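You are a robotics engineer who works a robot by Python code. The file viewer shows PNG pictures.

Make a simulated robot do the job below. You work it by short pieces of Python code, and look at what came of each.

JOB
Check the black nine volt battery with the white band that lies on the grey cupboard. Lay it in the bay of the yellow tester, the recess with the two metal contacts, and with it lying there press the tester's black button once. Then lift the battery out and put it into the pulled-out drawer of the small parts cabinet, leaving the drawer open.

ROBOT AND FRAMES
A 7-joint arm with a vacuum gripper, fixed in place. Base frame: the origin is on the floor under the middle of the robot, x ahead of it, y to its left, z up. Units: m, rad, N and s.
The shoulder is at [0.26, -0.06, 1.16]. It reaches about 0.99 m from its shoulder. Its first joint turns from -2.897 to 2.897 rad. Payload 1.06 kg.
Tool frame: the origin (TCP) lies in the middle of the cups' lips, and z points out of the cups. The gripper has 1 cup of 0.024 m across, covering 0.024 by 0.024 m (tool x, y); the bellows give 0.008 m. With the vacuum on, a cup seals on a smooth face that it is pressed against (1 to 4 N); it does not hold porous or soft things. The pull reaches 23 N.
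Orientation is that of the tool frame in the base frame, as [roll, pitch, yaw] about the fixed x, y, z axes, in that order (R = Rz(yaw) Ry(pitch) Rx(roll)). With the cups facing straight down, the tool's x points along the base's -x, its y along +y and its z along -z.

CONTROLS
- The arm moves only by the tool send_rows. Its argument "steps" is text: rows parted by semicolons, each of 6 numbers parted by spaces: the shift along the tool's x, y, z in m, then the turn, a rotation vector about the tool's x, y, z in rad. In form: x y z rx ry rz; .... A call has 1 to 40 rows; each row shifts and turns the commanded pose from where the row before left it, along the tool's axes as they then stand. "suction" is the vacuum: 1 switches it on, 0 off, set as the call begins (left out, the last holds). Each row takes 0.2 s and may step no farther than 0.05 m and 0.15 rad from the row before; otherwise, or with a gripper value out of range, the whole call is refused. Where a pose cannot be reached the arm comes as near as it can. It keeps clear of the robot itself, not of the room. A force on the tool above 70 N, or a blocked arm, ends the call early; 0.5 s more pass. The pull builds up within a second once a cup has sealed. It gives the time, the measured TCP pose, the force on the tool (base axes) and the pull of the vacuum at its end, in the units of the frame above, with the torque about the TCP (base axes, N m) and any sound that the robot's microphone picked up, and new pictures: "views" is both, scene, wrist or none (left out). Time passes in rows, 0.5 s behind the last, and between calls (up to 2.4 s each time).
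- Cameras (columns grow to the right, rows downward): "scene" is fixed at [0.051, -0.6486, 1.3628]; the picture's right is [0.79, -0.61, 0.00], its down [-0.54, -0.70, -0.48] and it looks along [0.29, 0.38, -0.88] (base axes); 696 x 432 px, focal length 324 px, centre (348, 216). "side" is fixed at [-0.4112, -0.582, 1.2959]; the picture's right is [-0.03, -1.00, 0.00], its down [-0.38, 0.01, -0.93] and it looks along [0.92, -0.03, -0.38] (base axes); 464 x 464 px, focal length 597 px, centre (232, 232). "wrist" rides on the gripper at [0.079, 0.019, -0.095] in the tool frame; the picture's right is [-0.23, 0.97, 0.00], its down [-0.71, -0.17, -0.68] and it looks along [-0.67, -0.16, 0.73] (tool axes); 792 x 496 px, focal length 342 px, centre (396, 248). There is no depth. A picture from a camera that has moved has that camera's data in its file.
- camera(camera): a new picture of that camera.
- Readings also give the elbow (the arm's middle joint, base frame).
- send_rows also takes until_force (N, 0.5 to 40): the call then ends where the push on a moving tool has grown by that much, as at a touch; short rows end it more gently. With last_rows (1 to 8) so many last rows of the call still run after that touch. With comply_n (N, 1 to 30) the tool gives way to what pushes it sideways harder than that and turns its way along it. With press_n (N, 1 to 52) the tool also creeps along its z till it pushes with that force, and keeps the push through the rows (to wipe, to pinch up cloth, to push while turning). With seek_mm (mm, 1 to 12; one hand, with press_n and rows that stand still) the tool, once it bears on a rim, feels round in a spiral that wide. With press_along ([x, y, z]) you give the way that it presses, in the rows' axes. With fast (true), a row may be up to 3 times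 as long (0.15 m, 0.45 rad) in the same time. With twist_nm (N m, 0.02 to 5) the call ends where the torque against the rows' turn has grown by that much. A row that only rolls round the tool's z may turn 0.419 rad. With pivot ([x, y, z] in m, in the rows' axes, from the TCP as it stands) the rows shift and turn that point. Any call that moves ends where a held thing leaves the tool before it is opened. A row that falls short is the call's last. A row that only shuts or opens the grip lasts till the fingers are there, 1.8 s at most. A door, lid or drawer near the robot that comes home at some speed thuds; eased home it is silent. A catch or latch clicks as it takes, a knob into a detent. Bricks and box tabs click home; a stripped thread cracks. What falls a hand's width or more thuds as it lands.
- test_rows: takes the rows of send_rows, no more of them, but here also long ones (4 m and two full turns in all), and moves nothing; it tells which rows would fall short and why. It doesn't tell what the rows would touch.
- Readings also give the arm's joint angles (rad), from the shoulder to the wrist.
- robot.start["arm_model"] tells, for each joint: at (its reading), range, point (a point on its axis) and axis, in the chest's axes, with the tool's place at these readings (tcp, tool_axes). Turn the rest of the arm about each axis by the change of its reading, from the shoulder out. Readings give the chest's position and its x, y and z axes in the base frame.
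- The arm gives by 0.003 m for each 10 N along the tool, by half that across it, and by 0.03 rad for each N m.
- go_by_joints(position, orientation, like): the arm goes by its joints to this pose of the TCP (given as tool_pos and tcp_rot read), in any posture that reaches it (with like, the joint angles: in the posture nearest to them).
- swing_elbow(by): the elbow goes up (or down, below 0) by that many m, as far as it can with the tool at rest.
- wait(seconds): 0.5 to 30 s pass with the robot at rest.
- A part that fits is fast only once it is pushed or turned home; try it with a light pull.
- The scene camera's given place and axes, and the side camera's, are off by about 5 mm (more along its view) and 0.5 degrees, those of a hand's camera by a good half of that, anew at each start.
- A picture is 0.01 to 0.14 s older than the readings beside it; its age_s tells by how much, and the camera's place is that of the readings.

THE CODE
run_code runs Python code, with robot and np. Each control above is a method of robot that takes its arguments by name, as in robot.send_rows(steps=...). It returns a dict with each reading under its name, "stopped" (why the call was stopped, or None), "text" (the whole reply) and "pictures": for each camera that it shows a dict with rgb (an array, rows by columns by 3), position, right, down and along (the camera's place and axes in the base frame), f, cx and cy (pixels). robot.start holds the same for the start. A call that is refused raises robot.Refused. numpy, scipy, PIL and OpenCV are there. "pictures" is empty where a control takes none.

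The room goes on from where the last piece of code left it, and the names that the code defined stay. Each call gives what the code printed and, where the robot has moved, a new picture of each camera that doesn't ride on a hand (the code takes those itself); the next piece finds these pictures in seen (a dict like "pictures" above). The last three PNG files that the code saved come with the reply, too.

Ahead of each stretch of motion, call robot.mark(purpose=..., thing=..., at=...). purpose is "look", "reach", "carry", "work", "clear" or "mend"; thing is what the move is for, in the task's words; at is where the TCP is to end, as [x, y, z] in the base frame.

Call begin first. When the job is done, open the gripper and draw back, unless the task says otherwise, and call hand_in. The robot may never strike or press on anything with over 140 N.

Request:
begin()

```text
The code runs in /workdir/runs/start0.
time: 0.0
tool_pos: [-0.0033, -0.447, 1.016]
tcp_rot: [-3.141, 0.001, -3.141]
force: [-0.8, -0.1, 0.5]
torque: [-0.01, 0.0, 0.02]
pull: 0.1
joint angles: [2.037, 0.501, 0.01, 2.08, -0.009, 0.56, -2.019]
elbow: [0.1554, -0.2676, 1.5037]
chest position: [0.261, -0.0016, 1.1594]
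chest axes: [[1.0, 0.0002, -0.0005], [-0.0002, 1.0, 0.001], [0.0005, -0.001, 1.0]]
at 0 s; pictures: scene, side
```

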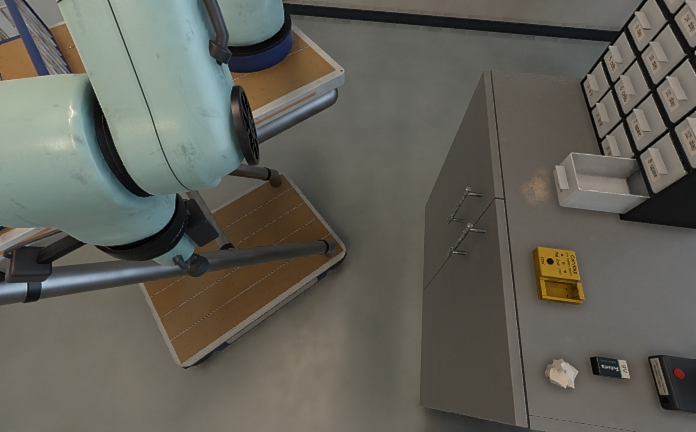

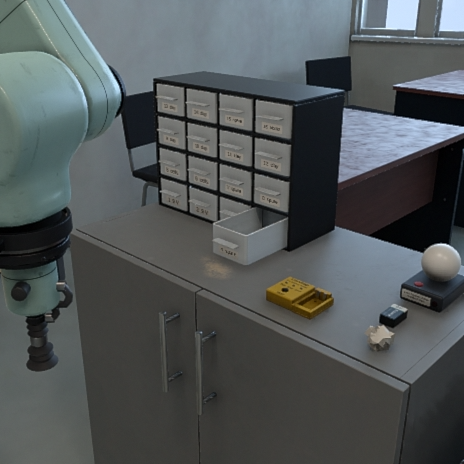

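```python
import numpy as np, cv2
from PIL import Image
s=robot.start
for k,v in s.items():
    if k!='pictures': print(k,v)
for k,p in s['pictures'].items():
    print(k,{a:b for a,b in p.items() if a!='rgb'})
def crop(p,x0,y0,x1,y1,sc,name,grid=True):
    im=p['rgb'][y0:y1,x0:x1]
    im=cv2.resize(im,None,fx=sc,fy=sc,interpolation=cv2.INTER_CUBIC).copy()
    if grid:
        st=10 if sc>=5 else 50
        for x in range((x0//st+1)*st,x1,st):
            X=int((x-x0+0.5)*sc); cv2.line(im,(X,0),(X,8),(0,255,0),1); cv2.putText(im,str(x),(X-12,20),0,0.35,(0,255,0),1)
        for y in range((y0//st+1)*st,y1,st):
            Y=int((y-y0+0.5)*sc); cv2.line(im,(0,Y),(8,Y),(0,255,0),1); cv2.putText(im,str(y),(10,Y+4),0,0.35,(0,255,0),1)
    Image.fromarray(im).save(name)
sc=s['pictures']['scene']; sd=s['pictures']['side']
crop(sc,510,230,696,410,6,'a.png')
crop(sd,250,250,440,370,6,'b.png')
w=robot.camera(camera='wrist')
print(w['text'])
Image.fromarray(w['pictures']['wrist']['rgb']).save('c.png')
```

```text
stopped None
text time: 0.0
tool_pos: [-0.0033, -0.447, 1.016]
tcp_rot: [-3.141, 0.001, -3.141]
force: [-0.8, -0.1, 0.5]
torque: [-0.01, 0.0, 0.02]
pull: 0.1
joint angles: [2.037, 0.501, 0.01, 2.08, -0.009, 0.56, -2.019]
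elbow: [0.1554, -0.2676, 1.5037]
chest position: [0.261, -0.0016, 1.1594]
chest axes: [[1.0, 0.0002, -0.0005], [-0.0002, 1.0, 0.001], [0.0005, -0.001, 1.0]]
time 0.0
tool_pos [-0.0033, -0.447, 1.016]
tcp_rot [-3.141, 0.001, -3.141]
force [-0.8, -0.1, 0.5]
torque [-0.01, 0.0, 0.02]
pull 0.1
joint angles [2.037, 0.501, 0.01, 2.08, -0.009, 0.56, -2.019]
elbow [0.1554, -0.2676, 1.5037]
chest position [0.261, -0.0016, 1.1594]
chest axes [[1.0, 0.0002, -0.0005], [-0.0002, 1.0, 0.001], [0.0005, -0.001, 1.0]]
arm_model {'at': [2.03593, 0.50039, 0.01047, 2.08061, -0.00942, 0.56025, -2.01917], 'range': [[-2.86234, 2.86234], [-1.46608, 2.05949], [-2.56563, 2.56563], [0.03491, 2.56563], [-2.86234, 2.86234], [-2.00713, 2.00713], [-3.00197, 3.00197]], 'point': [[-0.0005, -0.059, -0.1495], [-0.0006, -0.0588, 0.0005], [-0.0273, -0.1119, 0.1094], [-0.1049, -0.2669, 0.3444], [-0.1468, -0.3532, 0.2662], [-0.2655, -0.4434, 0.0551], [-0.2654, -0.4435, -0.0149]], 'axis': [[0.0005, -0.001, -1.0], [0.8937, -0.4486, 0.0009], [-0.2157, -0.4279, 0.8777], [0.8978, -0.4404, 0.0059], [-0.2299, -0.4802, -0.8465], [0.9013, -0.4332, 0.0009], [0.0003, -0.0014, -1.0]], 'slides': [False, False, False, False, False, False, False], 'tcp': [-0.2654, -0.4437, -0.1429], 'tool_axes': [[-1.0, -0.0003, -0.0003], [-0.0003, 1.0, -0.0014], [0.0003, -0.0014, -1.0]]}
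scene {'position': array([ 0.051 , -0.6486,  1.3628]), 'right': array([ 0.7931, -0.6091,  0.    ]), 'down': array([-0.5358, -0.6977, -0.4756]), 'along': array([ 0.2897,  0.3772, -0.8796]), 'f': 323.5, 'cx': 348.0, 'cy': 216.0, 'age_s': 0.043}
wrist {'position': array([-0.084, -0.427,  1.111]), 'right': array([2.321e-01, 9.727e-01, 3.000e-04]), 'down': array([ 0.7096, -0.1695,  0.684 ]), 'along': array([ 0.6653, -0.1586, -0.7295]), 'f': 341.9, 'cx': 396.0, 'cy': 248.0, 'age_s': 0.017}
side {'position': array([-0.4112, -0.582 ,  1.2959]), 'right': array([-0.0336, -0.9994,  0.    ]), 'down': array([-0.379 ,  0.0128, -0.9253]), 'along': array([ 0.9248, -0.0311, -0.3792]), 'f': 596.7, 'cx': 232.0, 'cy': 232.0, 'age_s': 0.038}
taken
at 0 s; pictures: a.png, b.png, c.png
```

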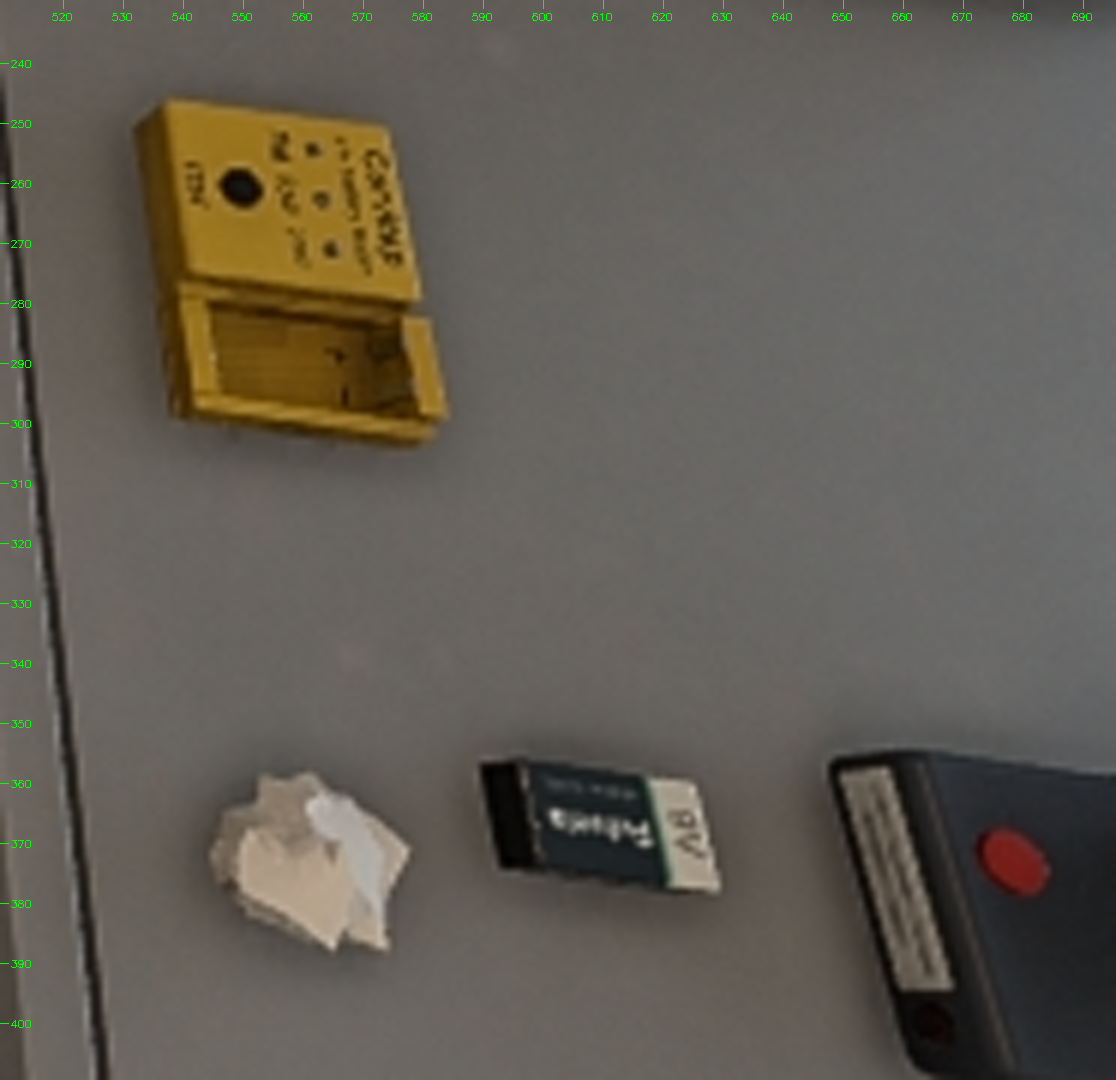

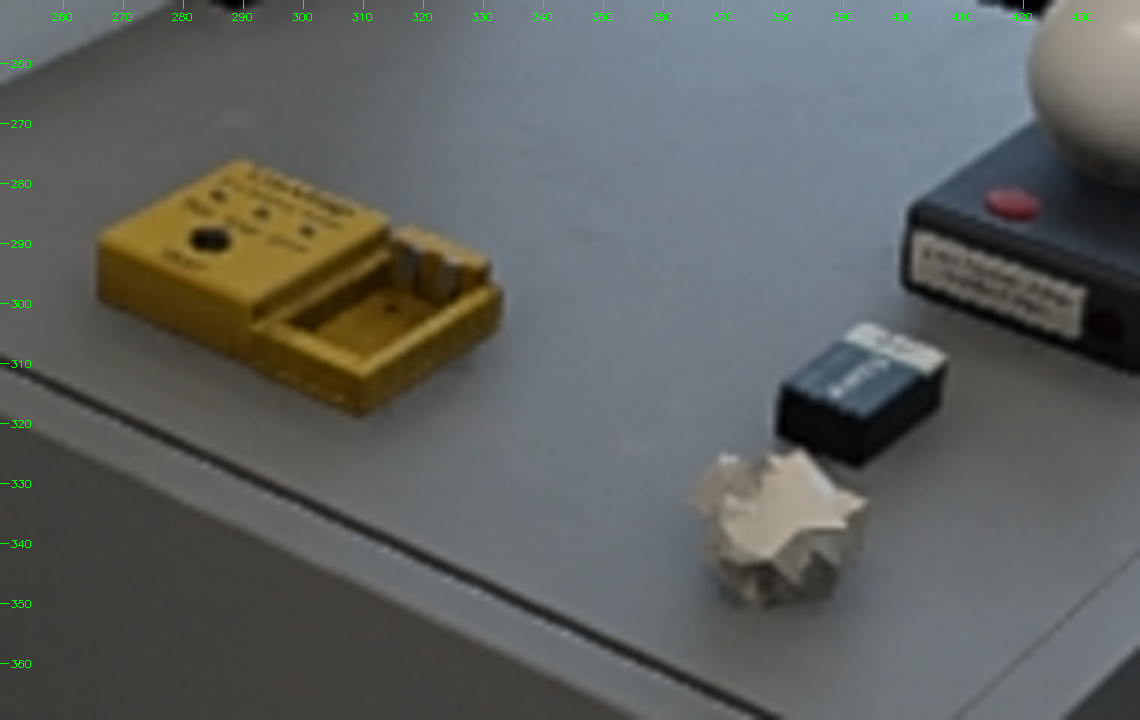

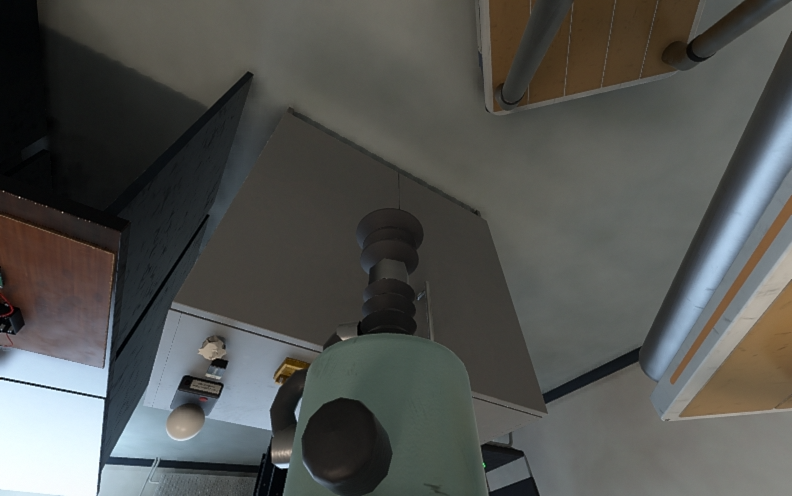

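```python
def ray(p,u,v):
    d=np.array(p['along'])+np.array(p['right'])*(u-p['cx'])/p['f']+np.array(p['down'])*(v-p['cy'])/p['f']
    return np.array(p['position'],float),d/np.linalg.norm(d)
def tri(*obs):
    A=np.zeros((3,3));b=np.zeros(3);rs=[]
    for p,u,v in obs:
        o,d=ray(p,u,v);M=np.eye(3)-np.outer(d,d);A+=M;b+=M@o;rs.append((o,M))
    x=np.linalg.solve(A,b)
    return x,[round(float(np.linalg.norm(M@(x-o))),4) for o,M in rs]
def onz(p,u,v,z):
    o,d=ray(p,u,v);return o+d*(z-o[2])/d[2]
def proj(p,X):
    d=np.array(X)-np.array(p['position']);z=d@p['along']
    return np.array([p['cx']+p['f']*(d@p['right'])/z,p['cy']+p['f']*(d@p['down'])/z])
np.set_printoptions(precision=4,suppress=True)
pts={'tFL':((537.5,246.3),(266.3,289.3)),'tBL':((574.3,250.7),(289.5,276.3)),'tBR':((579.5,279.3),(314.5,285.5)),'tFR':((541,275.3),(291.5,299.7)),'btn':((549.7,260.7),(284.7,289.0)),
'l1':((561.7,254.3),(286,282)),'l2':((563.2,262.8),(293.3,285)),'l3':((564.7,271),(300.8,288)),'plus':((565.7,288.5),(315,301)),
'bFL':((597,356.3),(379.5,313.7)),'bBL':((625,359.5),(393.5,303.2)),'bBR':((629.7,378),(407.5,308.5)),'bFR':((600,375),(393,319.5)),'red':((678.5,373),(418.3,283.3)),'bayFR':((541.5,297.7),(309.5,312.5))}
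P={}
for k,(a,b) in pts.items():
    x,r=tri((sc,*a),(sd,*b));P[k]=x;print(k,x,r)
crop(sc,540,130,696,240,7,'a.png')
crop(sd,195,185,315,280,8,'b.png')
crop(w['pictures']['wrist'],160,320,320,450,6,'c.png')
```

```text
tFL [ 0.4488 -0.6704  0.8414] [0.0036, 0.0036]
tBL [ 0.4904 -0.7136  0.8437] [0.004, 0.004]
tBR [ 0.4506 -0.7489  0.8465] [0.0033, 0.0033]
tFR [ 0.4079 -0.7062  0.8443] [0.0036, 0.0036]
btn [ 0.4391 -0.6991  0.8467] [0.0036, 0.0036]
l1 [ 0.4661 -0.7045  0.8455] [0.0037, 0.0037]
l2 [ 0.4548 -0.7152  0.8457] [0.0037, 0.0037]
l3 [ 0.4445 -0.7257  0.8454] [0.0034, 0.0034]
plus [ 0.433  -0.7478  0.8276] [0.0033, 0.0033]
bFL [ 0.3746 -0.8364  0.8366] [0.0031, 0.0031]
bBL [ 0.4023 -0.8645  0.8387] [0.0021, 0.0021]
bBR [ 0.3845 -0.8814  0.8392] [0.0024, 0.0024]
bFR [ 0.3545 -0.8519  0.8383] [0.0039, 0.0039]
red [ 0.4333 -0.9119  0.8571] [0.0023, 0.0023]
bayFR [ 0.3831 -0.7311  0.8354] [0.0036, 0.0036]
at 0 s; pictures: a.png, b.png, c.png
```

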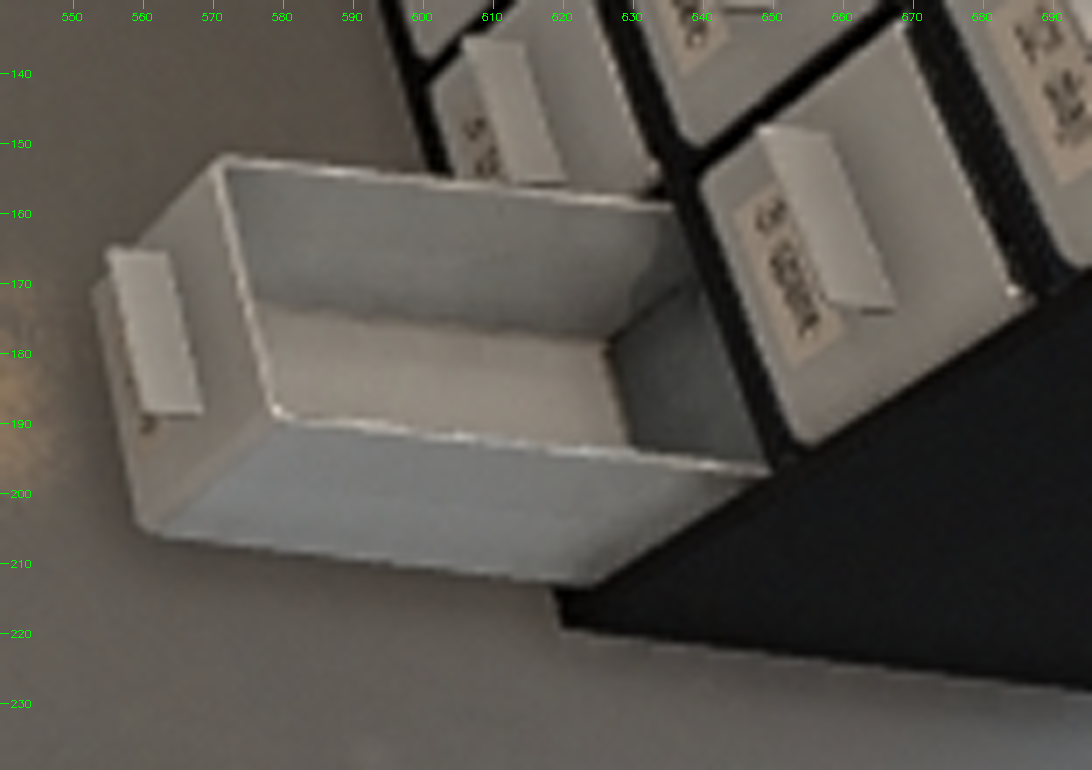

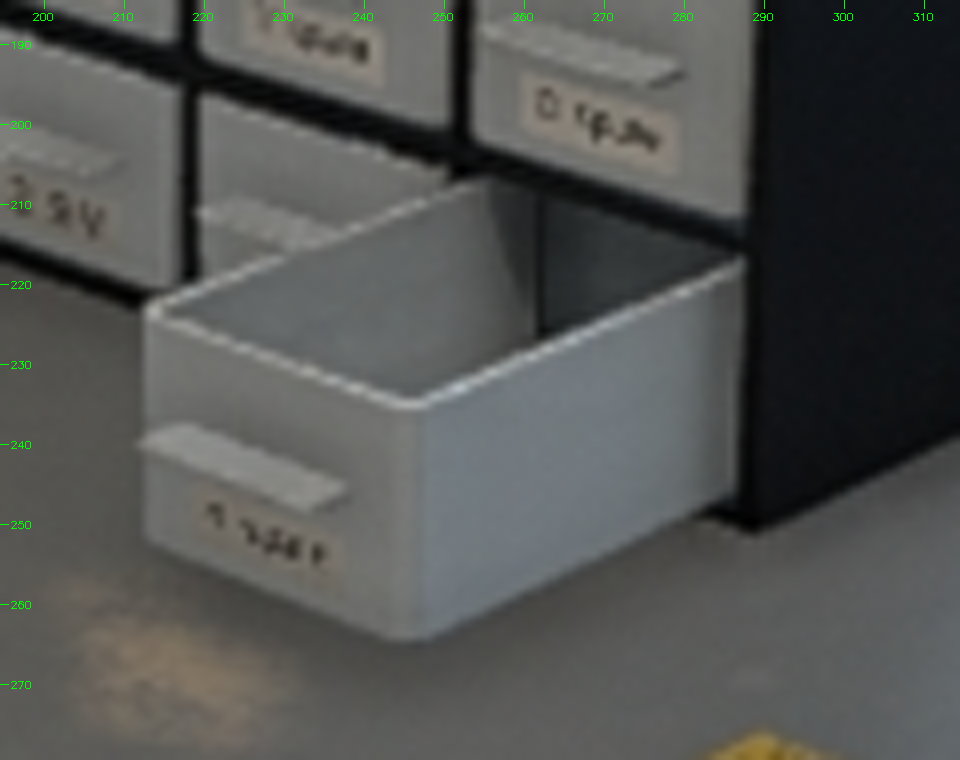

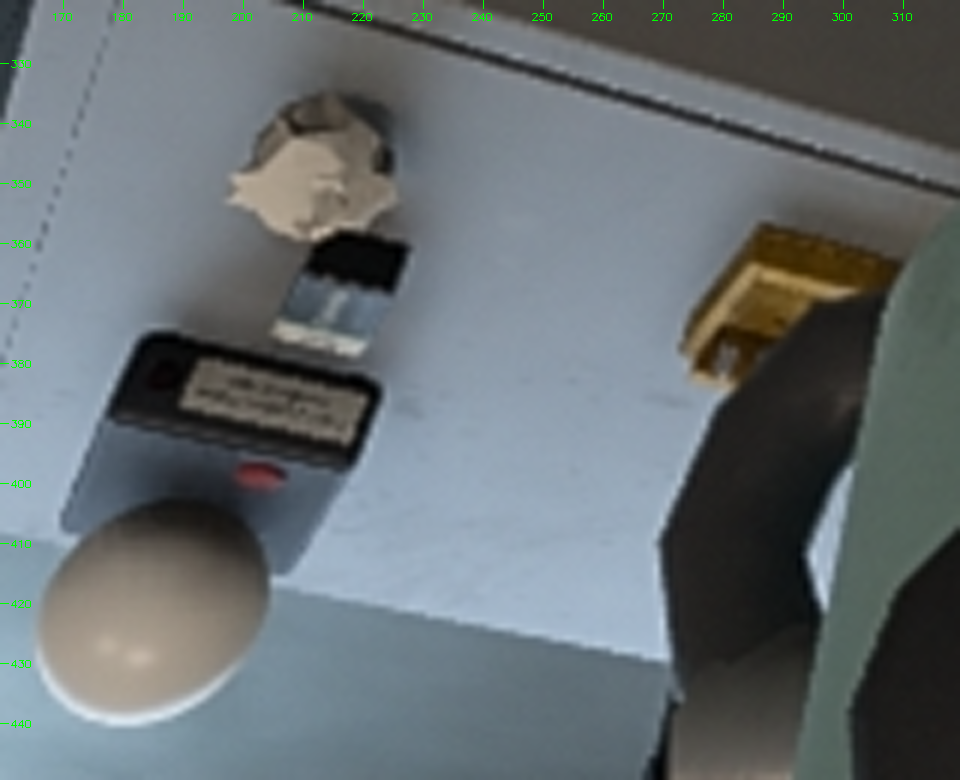

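```python
w0=w['pictures']['wrist']
pts2={'dFL':((571,152.5),(213.7,223.3)),'dFR':((579.3,188.5),(246.5,235)),'dBR':((649.5,197),(287.3,217)),'dBL':((636,159),(253.5,207.5)),'dFRb':((560.5,205.5),(246,264.5)),'cabFRb':((620,219.3),(289,251)),'paper':((561,373),(379.5,338))}
for k,(a,b) in pts2.items():
    x,r=tri((sc,*a),(sd,*b));P[k]=x;print(k,x,r)
print('lamp',tri((sd,440.5,262),(w0,185,421)))
print('red',tri((sd,418.3,283.3),(w0,202.8,398.5)),tri((sc,678.5,373),(w0,202.8,398.5)))
for k in ['bFL','bBL','bBR','bFR','red','bayFR']: print(k,proj(w0,P[k]))
# cabinet top
for z in [1.0,1.05,1.08,1.1,1.12]: print(z,proj(sd,[*P['cabFRb'][:2],z]))
print(proj(sd,s['tool_pos']),proj(sc,s['tool_pos']),proj(w0,s['tool_pos']))
crop(sd,0,0,232,400,3,'a.png')
crop(sc,0,0,348,320,3,'b.png')
crop(sd,130,50,464,400,3,'c.png')
```

```text
dFL [ 0.6184 -0.5873  0.8904] [0.0047, 0.0047]
dFR [ 0.5587 -0.6441  0.8915] [0.004, 0.004]
dBR [ 0.6308 -0.7256  0.8975] [0.0047, 0.0047]
dBL [ 0.6962 -0.6677  0.8928] [0.0059, 0.0059]
dFRb [ 0.5587 -0.6443  0.834 ] [0.0045, 0.0045]
cabFRb [ 0.6234 -0.7298  0.8309] [0.0042, 0.0042]
paper [ 0.3154 -0.8201  0.8311] [0.002, 0.002]
lamp (array([ 0.4707, -0.9573,  0.8727]), [0.0029, 0.0029])
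red (array([ 0.4451, -0.9148,  0.8468]), [0.0032, 0.0032]) (array([ 0.448 , -0.9219,  0.8404]), [0.0022, 0.0022])
bFL [221.0326 372.1896]
bBL [215.2301 382.6678]
bBR [200.1598 379.3129]
bFR [205.0751 368.4669]
red [197.6886 403.4287]
bayFR [281.5329 366.7029]
1.0 [294.7756 165.1817]
1.05 [295.9042 137.8055]
1.08 [296.601  120.9021]
1.1 [297.074 109.427]
1.12 [297.554   97.7825]
[ 46.9195 364.1569] [201.1422 263.2606] [393.962  236.2787]
at 0 s; pictures: a.png, b.png, c.png
```

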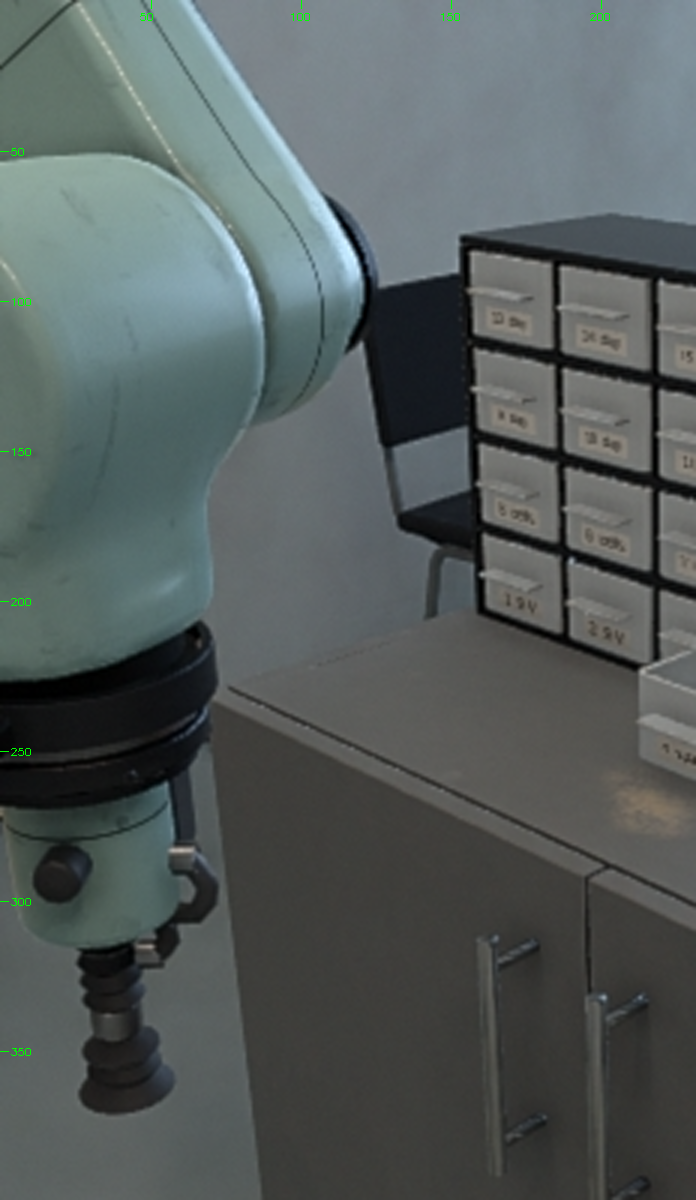

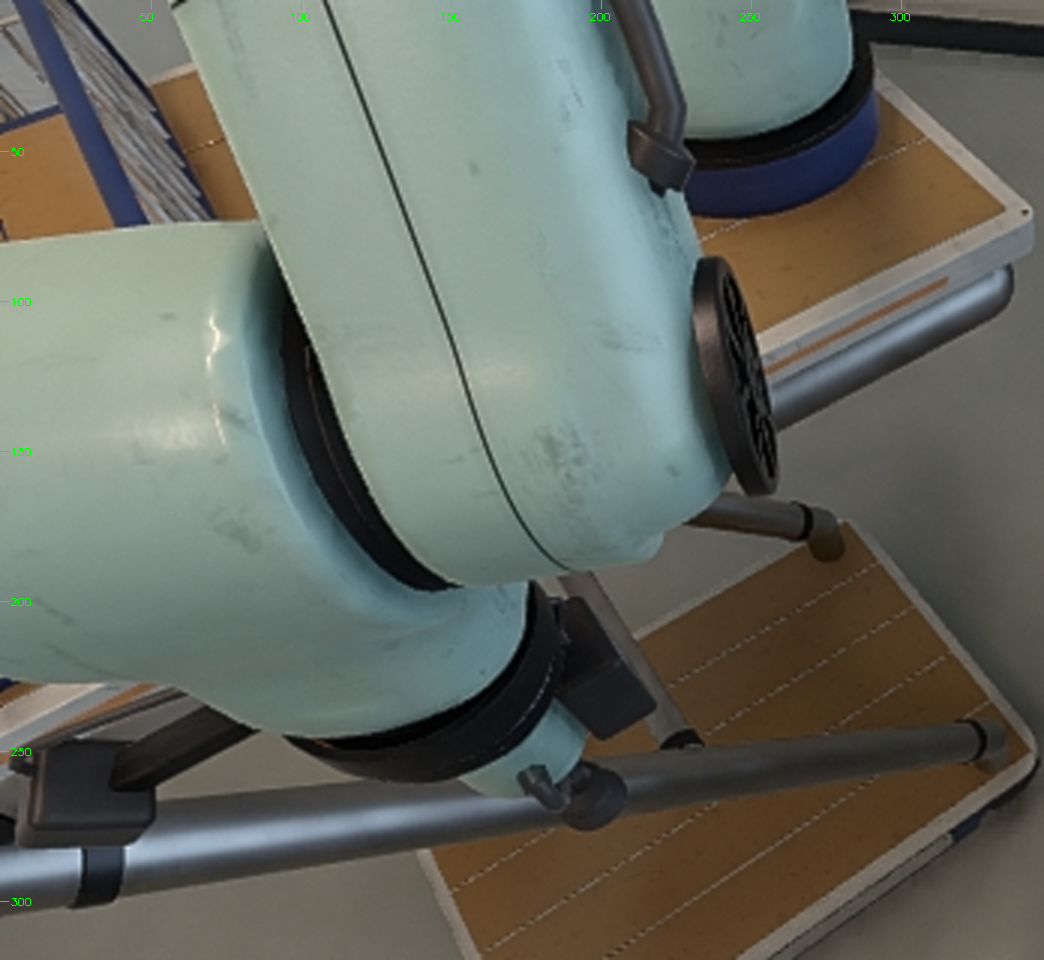

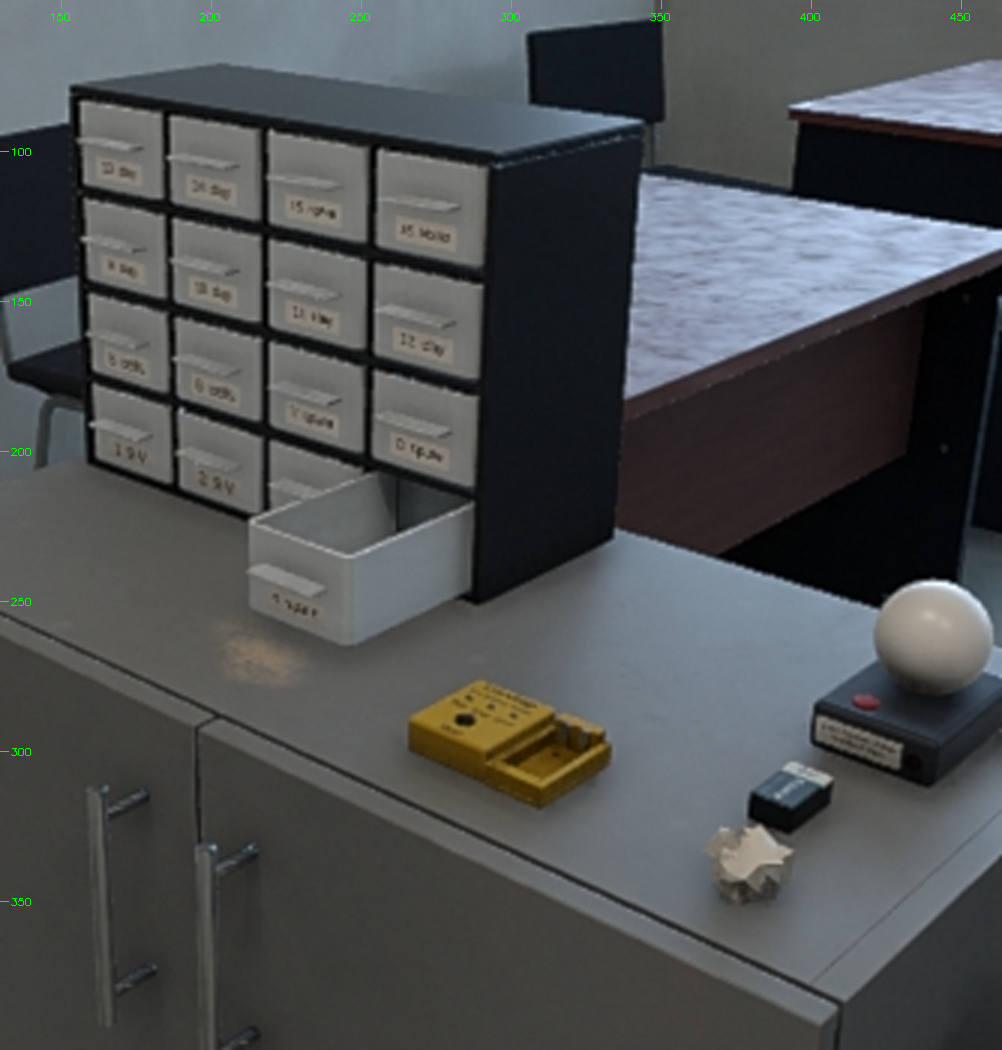

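```python
from scipy.spatial.transform import Rotation as Rot, Slerp
from scipy.interpolate import CubicSpline
def Rof(r): return Rot.from_euler('xyz',r['tcp_rot']).as_matrix()
R0=np.diag([-1.,1,-1])
def Rdown(yaw_deg): return Rot.from_euler('z',np.radians(yaw_deg)).as_matrix()@R0
def rows_from(p0,Ra,poses):
    out=[];p=np.array(p0,float);R=Ra
    for q,Q in poses:
        d=R.T@(np.array(q)-p);rv=Rot.from_matrix(R.T@Q).as_rotvec()
        out.append(' '.join('%.5f'%v for v in [*d,*rv]));p=np.array(q);R=Q
    return '; '.join(out)
def bez(C,t):
    C=[np.array(c,float) for c in C]
    while len(C)>1: C=[a*(1-t)+b*t for a,b in zip(C[:-1],C[1:])]
    return C[0]
def path(C,Ra,Rb,n,r0=0,r1=1):
    ts=np.linspace(0,1,400);X=np.array([bez(C,t) for t in ts]);L=np.r_[0,np.cumsum(np.linalg.norm(np.diff(X,axis=0),axis=1))]
    sl=Slerp([0,1],Rot.from_matrix([Ra,Rb]));out=[]
    for i in range(1,n+1):
        u=i/n;u=u*u*(3-2*u)
        t=np.interp(u*L[-1],L,ts) if L[-1]>1e-6 else u
        out.append((bez(C,t),sl(float(np.clip((u-r0)/(r1-r0),0,1))).as_matrix()))
    return out
cur=s
log={'0':(s,w0)}
Rg=Rdown(57.5)
A=np.array([0.305,-0.78,0.945])
rows=rows_from(cur['tool_pos'],Rof(cur),path([cur['tool_pos'],[0.17,-0.60,1.0],A],Rof(cur),Rg,15))
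print(rows)
print(robot.test_rows(steps=rows)['text'])
allr=rows_from(cur['tool_pos'],Rof(cur),[(A,Rg),([0.38,-0.86,0.87],Rg),([0.385,-0.865,0.815],Rg),([0.42,-0.74,0.89],Rg),([0.42,-0.74,0.83],Rg),([0.61,-0.64,0.95],Rg),([0.61,-0.64,0.84],Rg)])
print(robot.test_rows(steps=allr)['text'])
print('cap',tri((sc,246,124),(sd,118,90)))
```

```text
-0.00438 -0.00388 0.00042 -0.00001 0.00001 -0.01278; -0.01213 -0.01114 0.00124 -0.00004 0.00002 -0.03596; -0.01795 -0.01803 0.00212 -0.00006 0.00003 -0.05557; -0.02147 -0.02473 0.00309 -0.00007 0.00004 -0.07162; -0.02256 -0.03108 0.00414 -0.00009 0.00005 -0.08410; -0.02129 -0.03667 0.00522 -0.00010 0.00006 -0.09302; -0.01798 -0.04097 0.00625 -0.00010 0.00006 -0.09837; -0.01321 -0.04348 0.00714 -0.00010 0.00006 -0.10015; -0.00772 -0.04383 0.00776 -0.00010 0.00006 -0.09837; -0.00236 -0.04190 0.00802 -0.00010 0.00006 -0.09302; 0.00208 -0.03777 0.00782 -0.00009 0.00005 -0.08410; 0.00497 -0.03174 0.00707 -0.00007 0.00004 -0.07162; 0.00591 -0.02416 0.00575 -0.00006 0.00003 -0.05557; 0.00482 -0.01532 0.00384 -0.00004 0.00002 -0.03596; 0.00193 -0.00536 0.00139 -0.00001 0.00001 -0.01278
every row is in reach
would fall short: row 2, 3 (row 2: the arm is stretched; short by 0.021 m and 0.0 rad; another posture of the arm reaches the last pose)
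cap (array([ 0.0875, -0.504 ,  1.2197]), [0.0021, 0.0021])
at 0 s; pictures: scene, side
```

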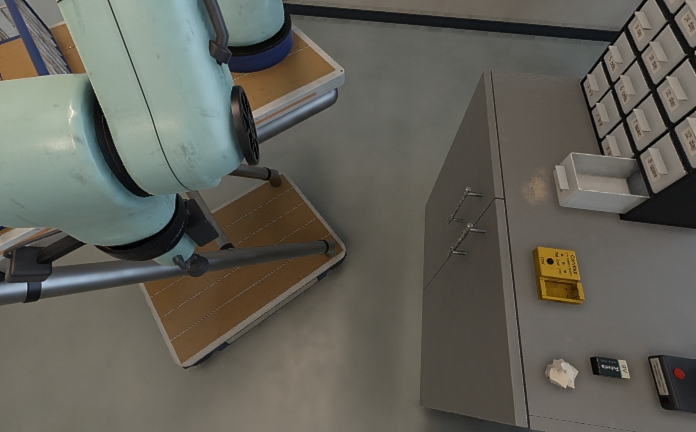

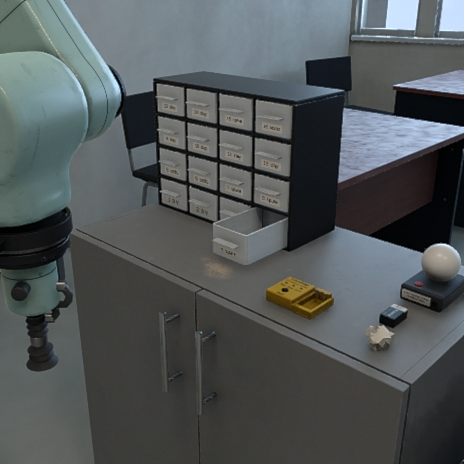

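```python
am=s['arm_model'];CP=np.array(s['chest position']);CA=np.array(s['chest axes']).T
def fk(q,full=False):
    R=np.eye(3);t=np.zeros(3);pts=[];axs=[]
    for i in range(7):
        a=np.array(am['axis'][i]);a=a/np.linalg.norm(a);p=np.array(am['point'][i])
        pts.append(CP+CA@(R@p+t));axs.append(CA@R@a)
        Ri=Rot.from_rotvec(a*(q[i]-am['at'][i])).as_matrix()
        t=R@(p-Ri@p)+t;R=R@Ri
    x=CP+CA@(R@np.array(am['tcp'])+t);Q=CA@R@np.array(am['tool_axes']).T
    return (x,Q,np.array(pts),np.array(axs)) if full else (x,Q)
print(fk(s['joint angles'],True))
SH=np.array([0.2604,-0.0604,1.16])
def Rlean(p,yaw,lean):
    d=np.array(p)-SH;d[2]=0;d/=np.linalg.norm(d)
    ax=np.cross([0,0,-1],d)
    return Rot.from_rotvec(ax*np.radians(lean)).as_matrix()@Rdown(yaw)
for G in ([0.379,-0.858,0.835],[0.386,-0.863,0.82]):
  for lean in [0,6,8,10,12,14]:
    allr=rows_from(cur['tool_pos'],Rof(cur),[(A,Rg),(G,Rlean(G,57.5,lean))])
    print(G,lean,robot.test_rows(steps=allr)['text'])
```

```text
(array([-0.005, -0.445,  1.016]), array([[-1.    ,  0.0015, -0.0003],
       [ 0.0015,  1.    , -0.0006],
       [ 0.0003, -0.0006, -1.    ]]), array([[ 0.2604, -0.0605,  1.0098],
       [ 0.2604, -0.0604,  1.1598],
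       [ 0.2337, -0.1136,  1.2687],
       [ 0.156 , -0.2689,  1.5034],
       [ 0.1139, -0.3551,  1.4252],
       [-0.005 , -0.4449,  1.214 ],
       [-0.005 , -0.4449,  1.144 ]]), array([[ 0.    ,  0.    , -1.    ],
       [ 0.8933, -0.4494,  0.    ],
       [-0.2159, -0.4291,  0.8771],
       [ 0.8972, -0.4416,  0.0048],
       [-0.2311, -0.479 , -0.8469],
       [ 0.9006, -0.4347,  0.    ],
       [-0.0003, -0.0006, -1.    ]]))
[0.379, -0.858, 0.835] 0 would fall short: row 2 (row 2: the arm is stretched; short by 0.025 m and 0.0 rad; no clear posture reaches the last pose from here; it does with the tool turned by [-0.506, -0.105, 0.0] rad about the base axes)
[0.379, -0.858, 0.835] 6 every row is in reach
[0.379, -0.858, 0.835] 8 every row is in reach
[0.379, -0.858, 0.835] 10 every row is in reach
[0.379, -0.858, 0.835] 12 every row is in reach
[0.379, -0.858, 0.835] 14 every row is in reach
[0.386, -0.863, 0.82] 0 would fall short: row 2 (row 2: the arm is stretched; short by 0.038 m and 0.0 rad; no clear posture reaches the last pose from here; it does with the tool turned by [-0.506, -0.105, 0.0] rad about the base axes)
[0.386, -0.863, 0.82] 6 would fall short: row 2 (row 2: the arm is stretched; short by 0.008 m and 0.0 rad; no clear posture reaches the last pose from here; it does with the tool turned by [-0.506, -0.105, 0.0] rad about the base axes)
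[0.386, -0.863, 0.82] 8 every row is in reach
[0.386, -0.863, 0.82] 10 every row is in reach
[0.386, -0.863, 0.82] 12 every row is in reach
[0.386, -0.863, 0.82] 14 every row is in reach
at 0 s; pictures: scene, side
```

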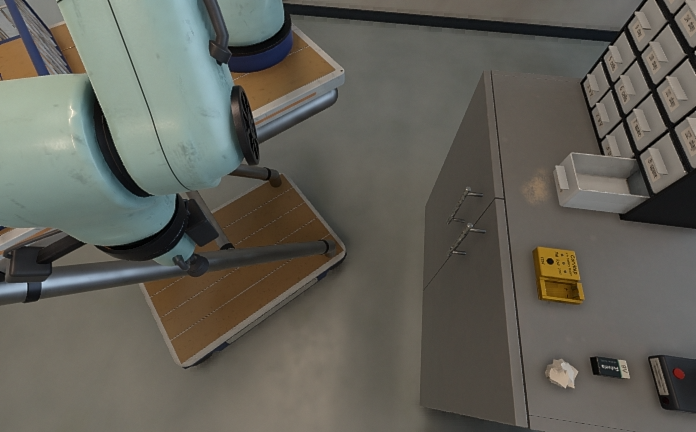

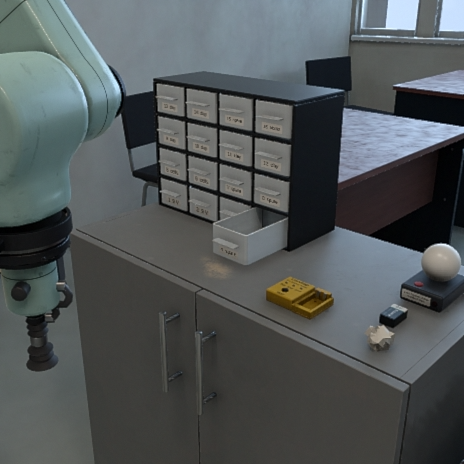

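```python
G=np.array([0.383,-0.861,0.83])
RL=Rlean(G,57.5,8)
robot.mark(purpose='reach',thing='black nine volt battery with the white band',at=G.tolist())
A=np.array([0.315,-0.785,0.935])
rows=rows_from(cur['tool_pos'],Rof(cur),path([cur['tool_pos'],[0.18,-0.60,1.0],A],Rof(cur),RL,16))
cur=robot.send_rows(steps=rows,suction=0)
print(cur['text'])
def shot(cam='wrist',n=1):
    ps=[robot.camera(camera=cam)['pictures'][cam] for i in range(n)]
    p=dict(ps[-1]);p['rgb']=np.mean([q['rgb'].astype(float) for q in ps],axis=0).round().astype(np.uint8);return p
wA=shot('wrist',4);log['A']=(cur,wA)
print({a:b for a,b in wA.items() if a!='rgb'})
crop(wA,0,0,792,496,2,'a.png')
```

```text
time: 4.2
tool_pos: [0.3134, -0.7824, 0.935]
tcp_rot: [-3.05, -0.106, -2.149]
force: [-0.2, 0.1, 0.7]
torque: [0.01, -0.06, 0.03]
pull: 0.1
joint angles: [1.569, 1.045, 0.297, 1.264, -0.38, 0.744, -2.164]
elbow: [0.2721, -0.4363, 1.3342]
joints allow a turn about the tool's z of: [5.76, -1.222]
chest position: [0.261, -0.002, 1.1608]
chest axes: [[1.0, 0.0, -0.0008], [0.0, 1.0, 0.0016], [0.0008, -0.0016, 1.0]]
{'position': array([ 0.2521, -0.8263,  1.0351]), 'right': array([-0.6893,  0.7156, -0.1127]), 'down': array([0.5143, 0.5929, 0.6197]), 'along': array([ 0.5104,  0.3692, -0.7767]), 'f': 341.9, 'cx': 396.0, 'cy': 248.0, 'age_s': 0.03}
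at 4 s; pictures: scene, side, a.png
```

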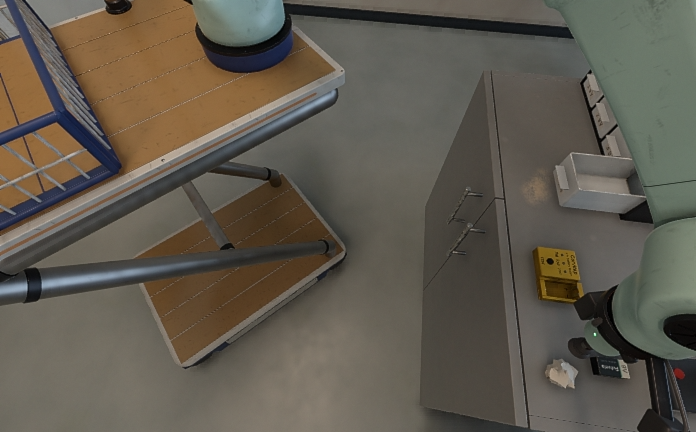

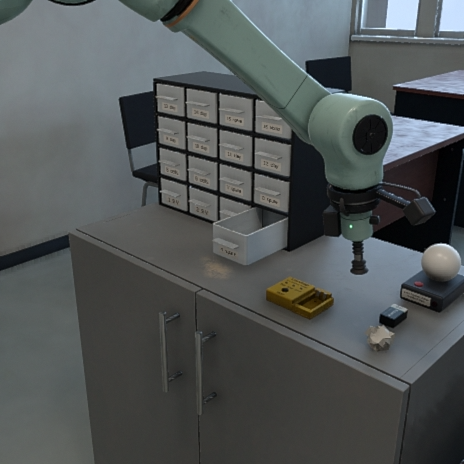

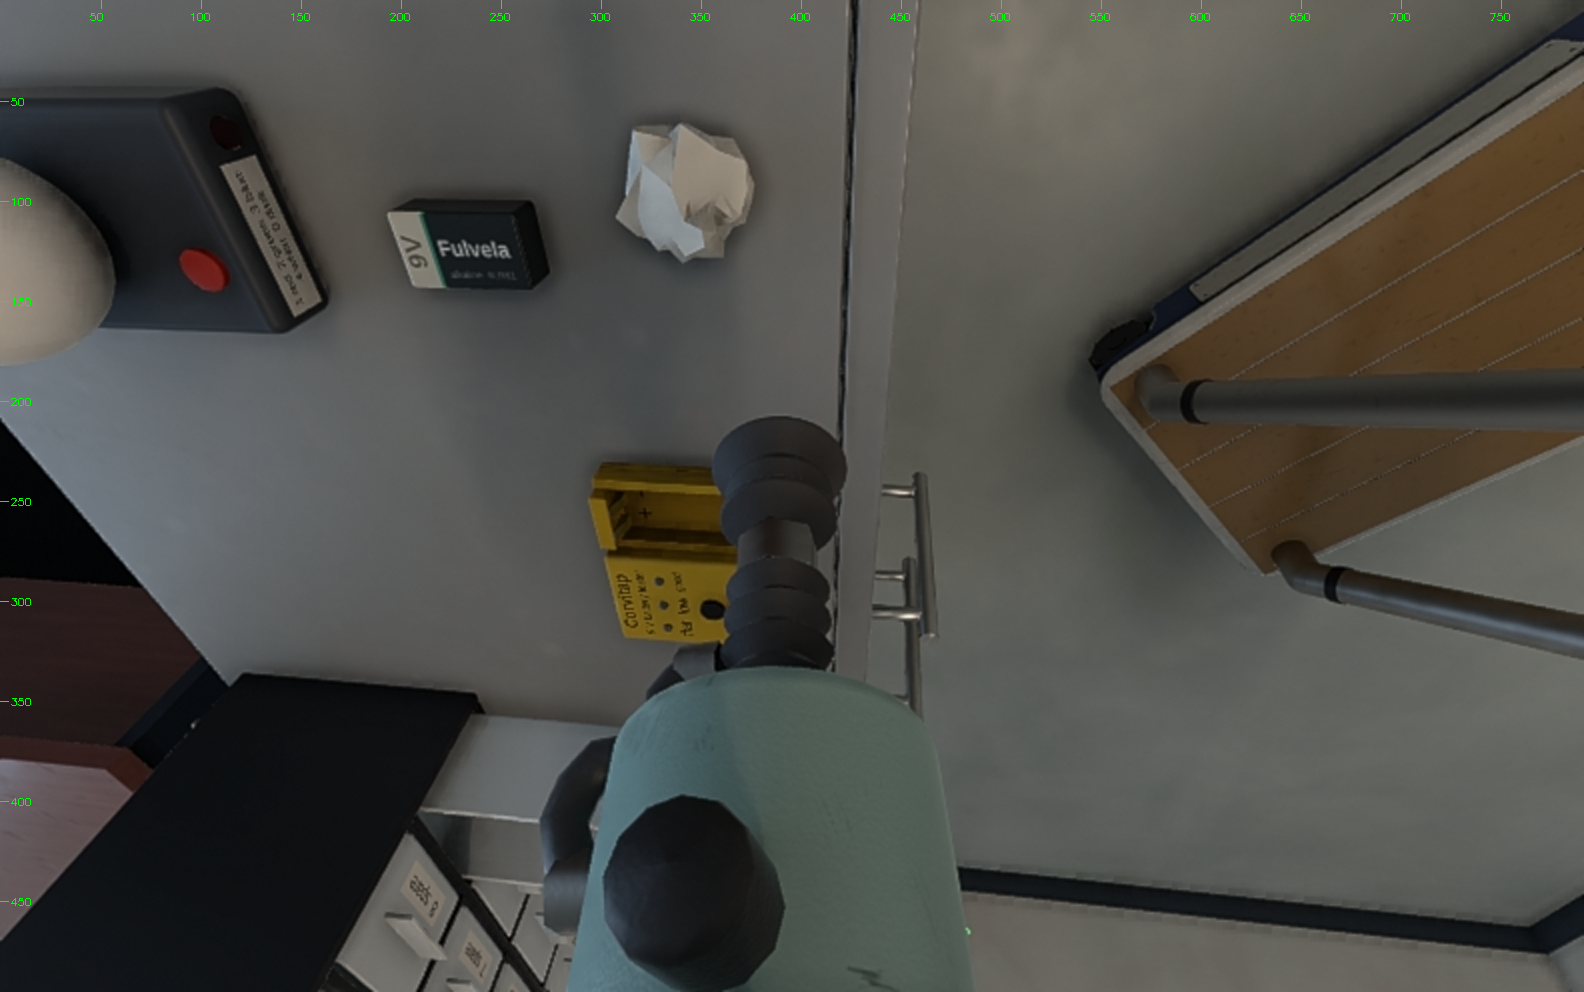

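```python
crop(wA,180,85,290,160,10,'a.png')
crop(wA,285,195,435,335,7,'b.png')
scA=shot('scene',4);sdA=shot('side',4)
im1=cv2.resize(scA['rgb'][320:400,555:635],None,fx=8,fy=8,interpolation=cv2.INTER_CUBIC)
im2=cv2.resize(sdA['rgb'][220:300,320:400],None,fx=8,fy=8,interpolation=cv2.INTER_CUBIC)
Image.fromarray(np.hstack([im1,im2])).save('c.png')
def camR(p): return np.array([p['right'],p['down'],p['along']]).T
for k,(r,p) in log.items():
    x,Q=fk(r['joint angles'])
    print(k,'fk',x,'read',r['tool_pos'],'cam in tool(fk)',Q.T@(p['position']-x),'(read)',Rof(r).T@(p['position']-r['tool_pos']))
    print(Q.T@camR(p));print(Rof(r).T@camR(p))
    print(proj(p,x))
print(proj(sc,cur['tool_pos']),proj(sd,cur['tool_pos']))
```

```text
0 fk [-0.005 -0.445  1.016] read [-0.0033, -0.447, 1.016] cam in tool(fk) [ 0.079   0.0179 -0.0949] (read) [ 0.0806  0.02   -0.0951]
[[-0.2306 -0.7096 -0.6658]
 [ 0.9731 -0.1689 -0.1571]
 [-0.001  -0.6841  0.7294]]
[[-0.2327 -0.7102 -0.6645]
 [ 0.9726 -0.1703 -0.1586]
 [-0.0006 -0.6832  0.7303]]
[398.0752 231.9114]
A fk [ 0.3135 -0.7811  0.9363] read [0.3134, -0.7824, 0.935] cam in tool(fk) [ 0.0814  0.0181 -0.0928] (read) [ 0.0805  0.0188 -0.0942]
[[-0.2324 -0.7084 -0.6665]
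 [ 0.9726 -0.1706 -0.158 ]
 [-0.0018 -0.6849  0.7286]]
[[-0.2332 -0.7077 -0.667 ]
 [ 0.9724 -0.1701 -0.1598]
 [-0.0004 -0.6858  0.7278]]
[399.2049 240.3086]
[581.1467 341.7642] [361.0948 273.6432]
at 4 s; pictures: a.png, b.png, c.png
```

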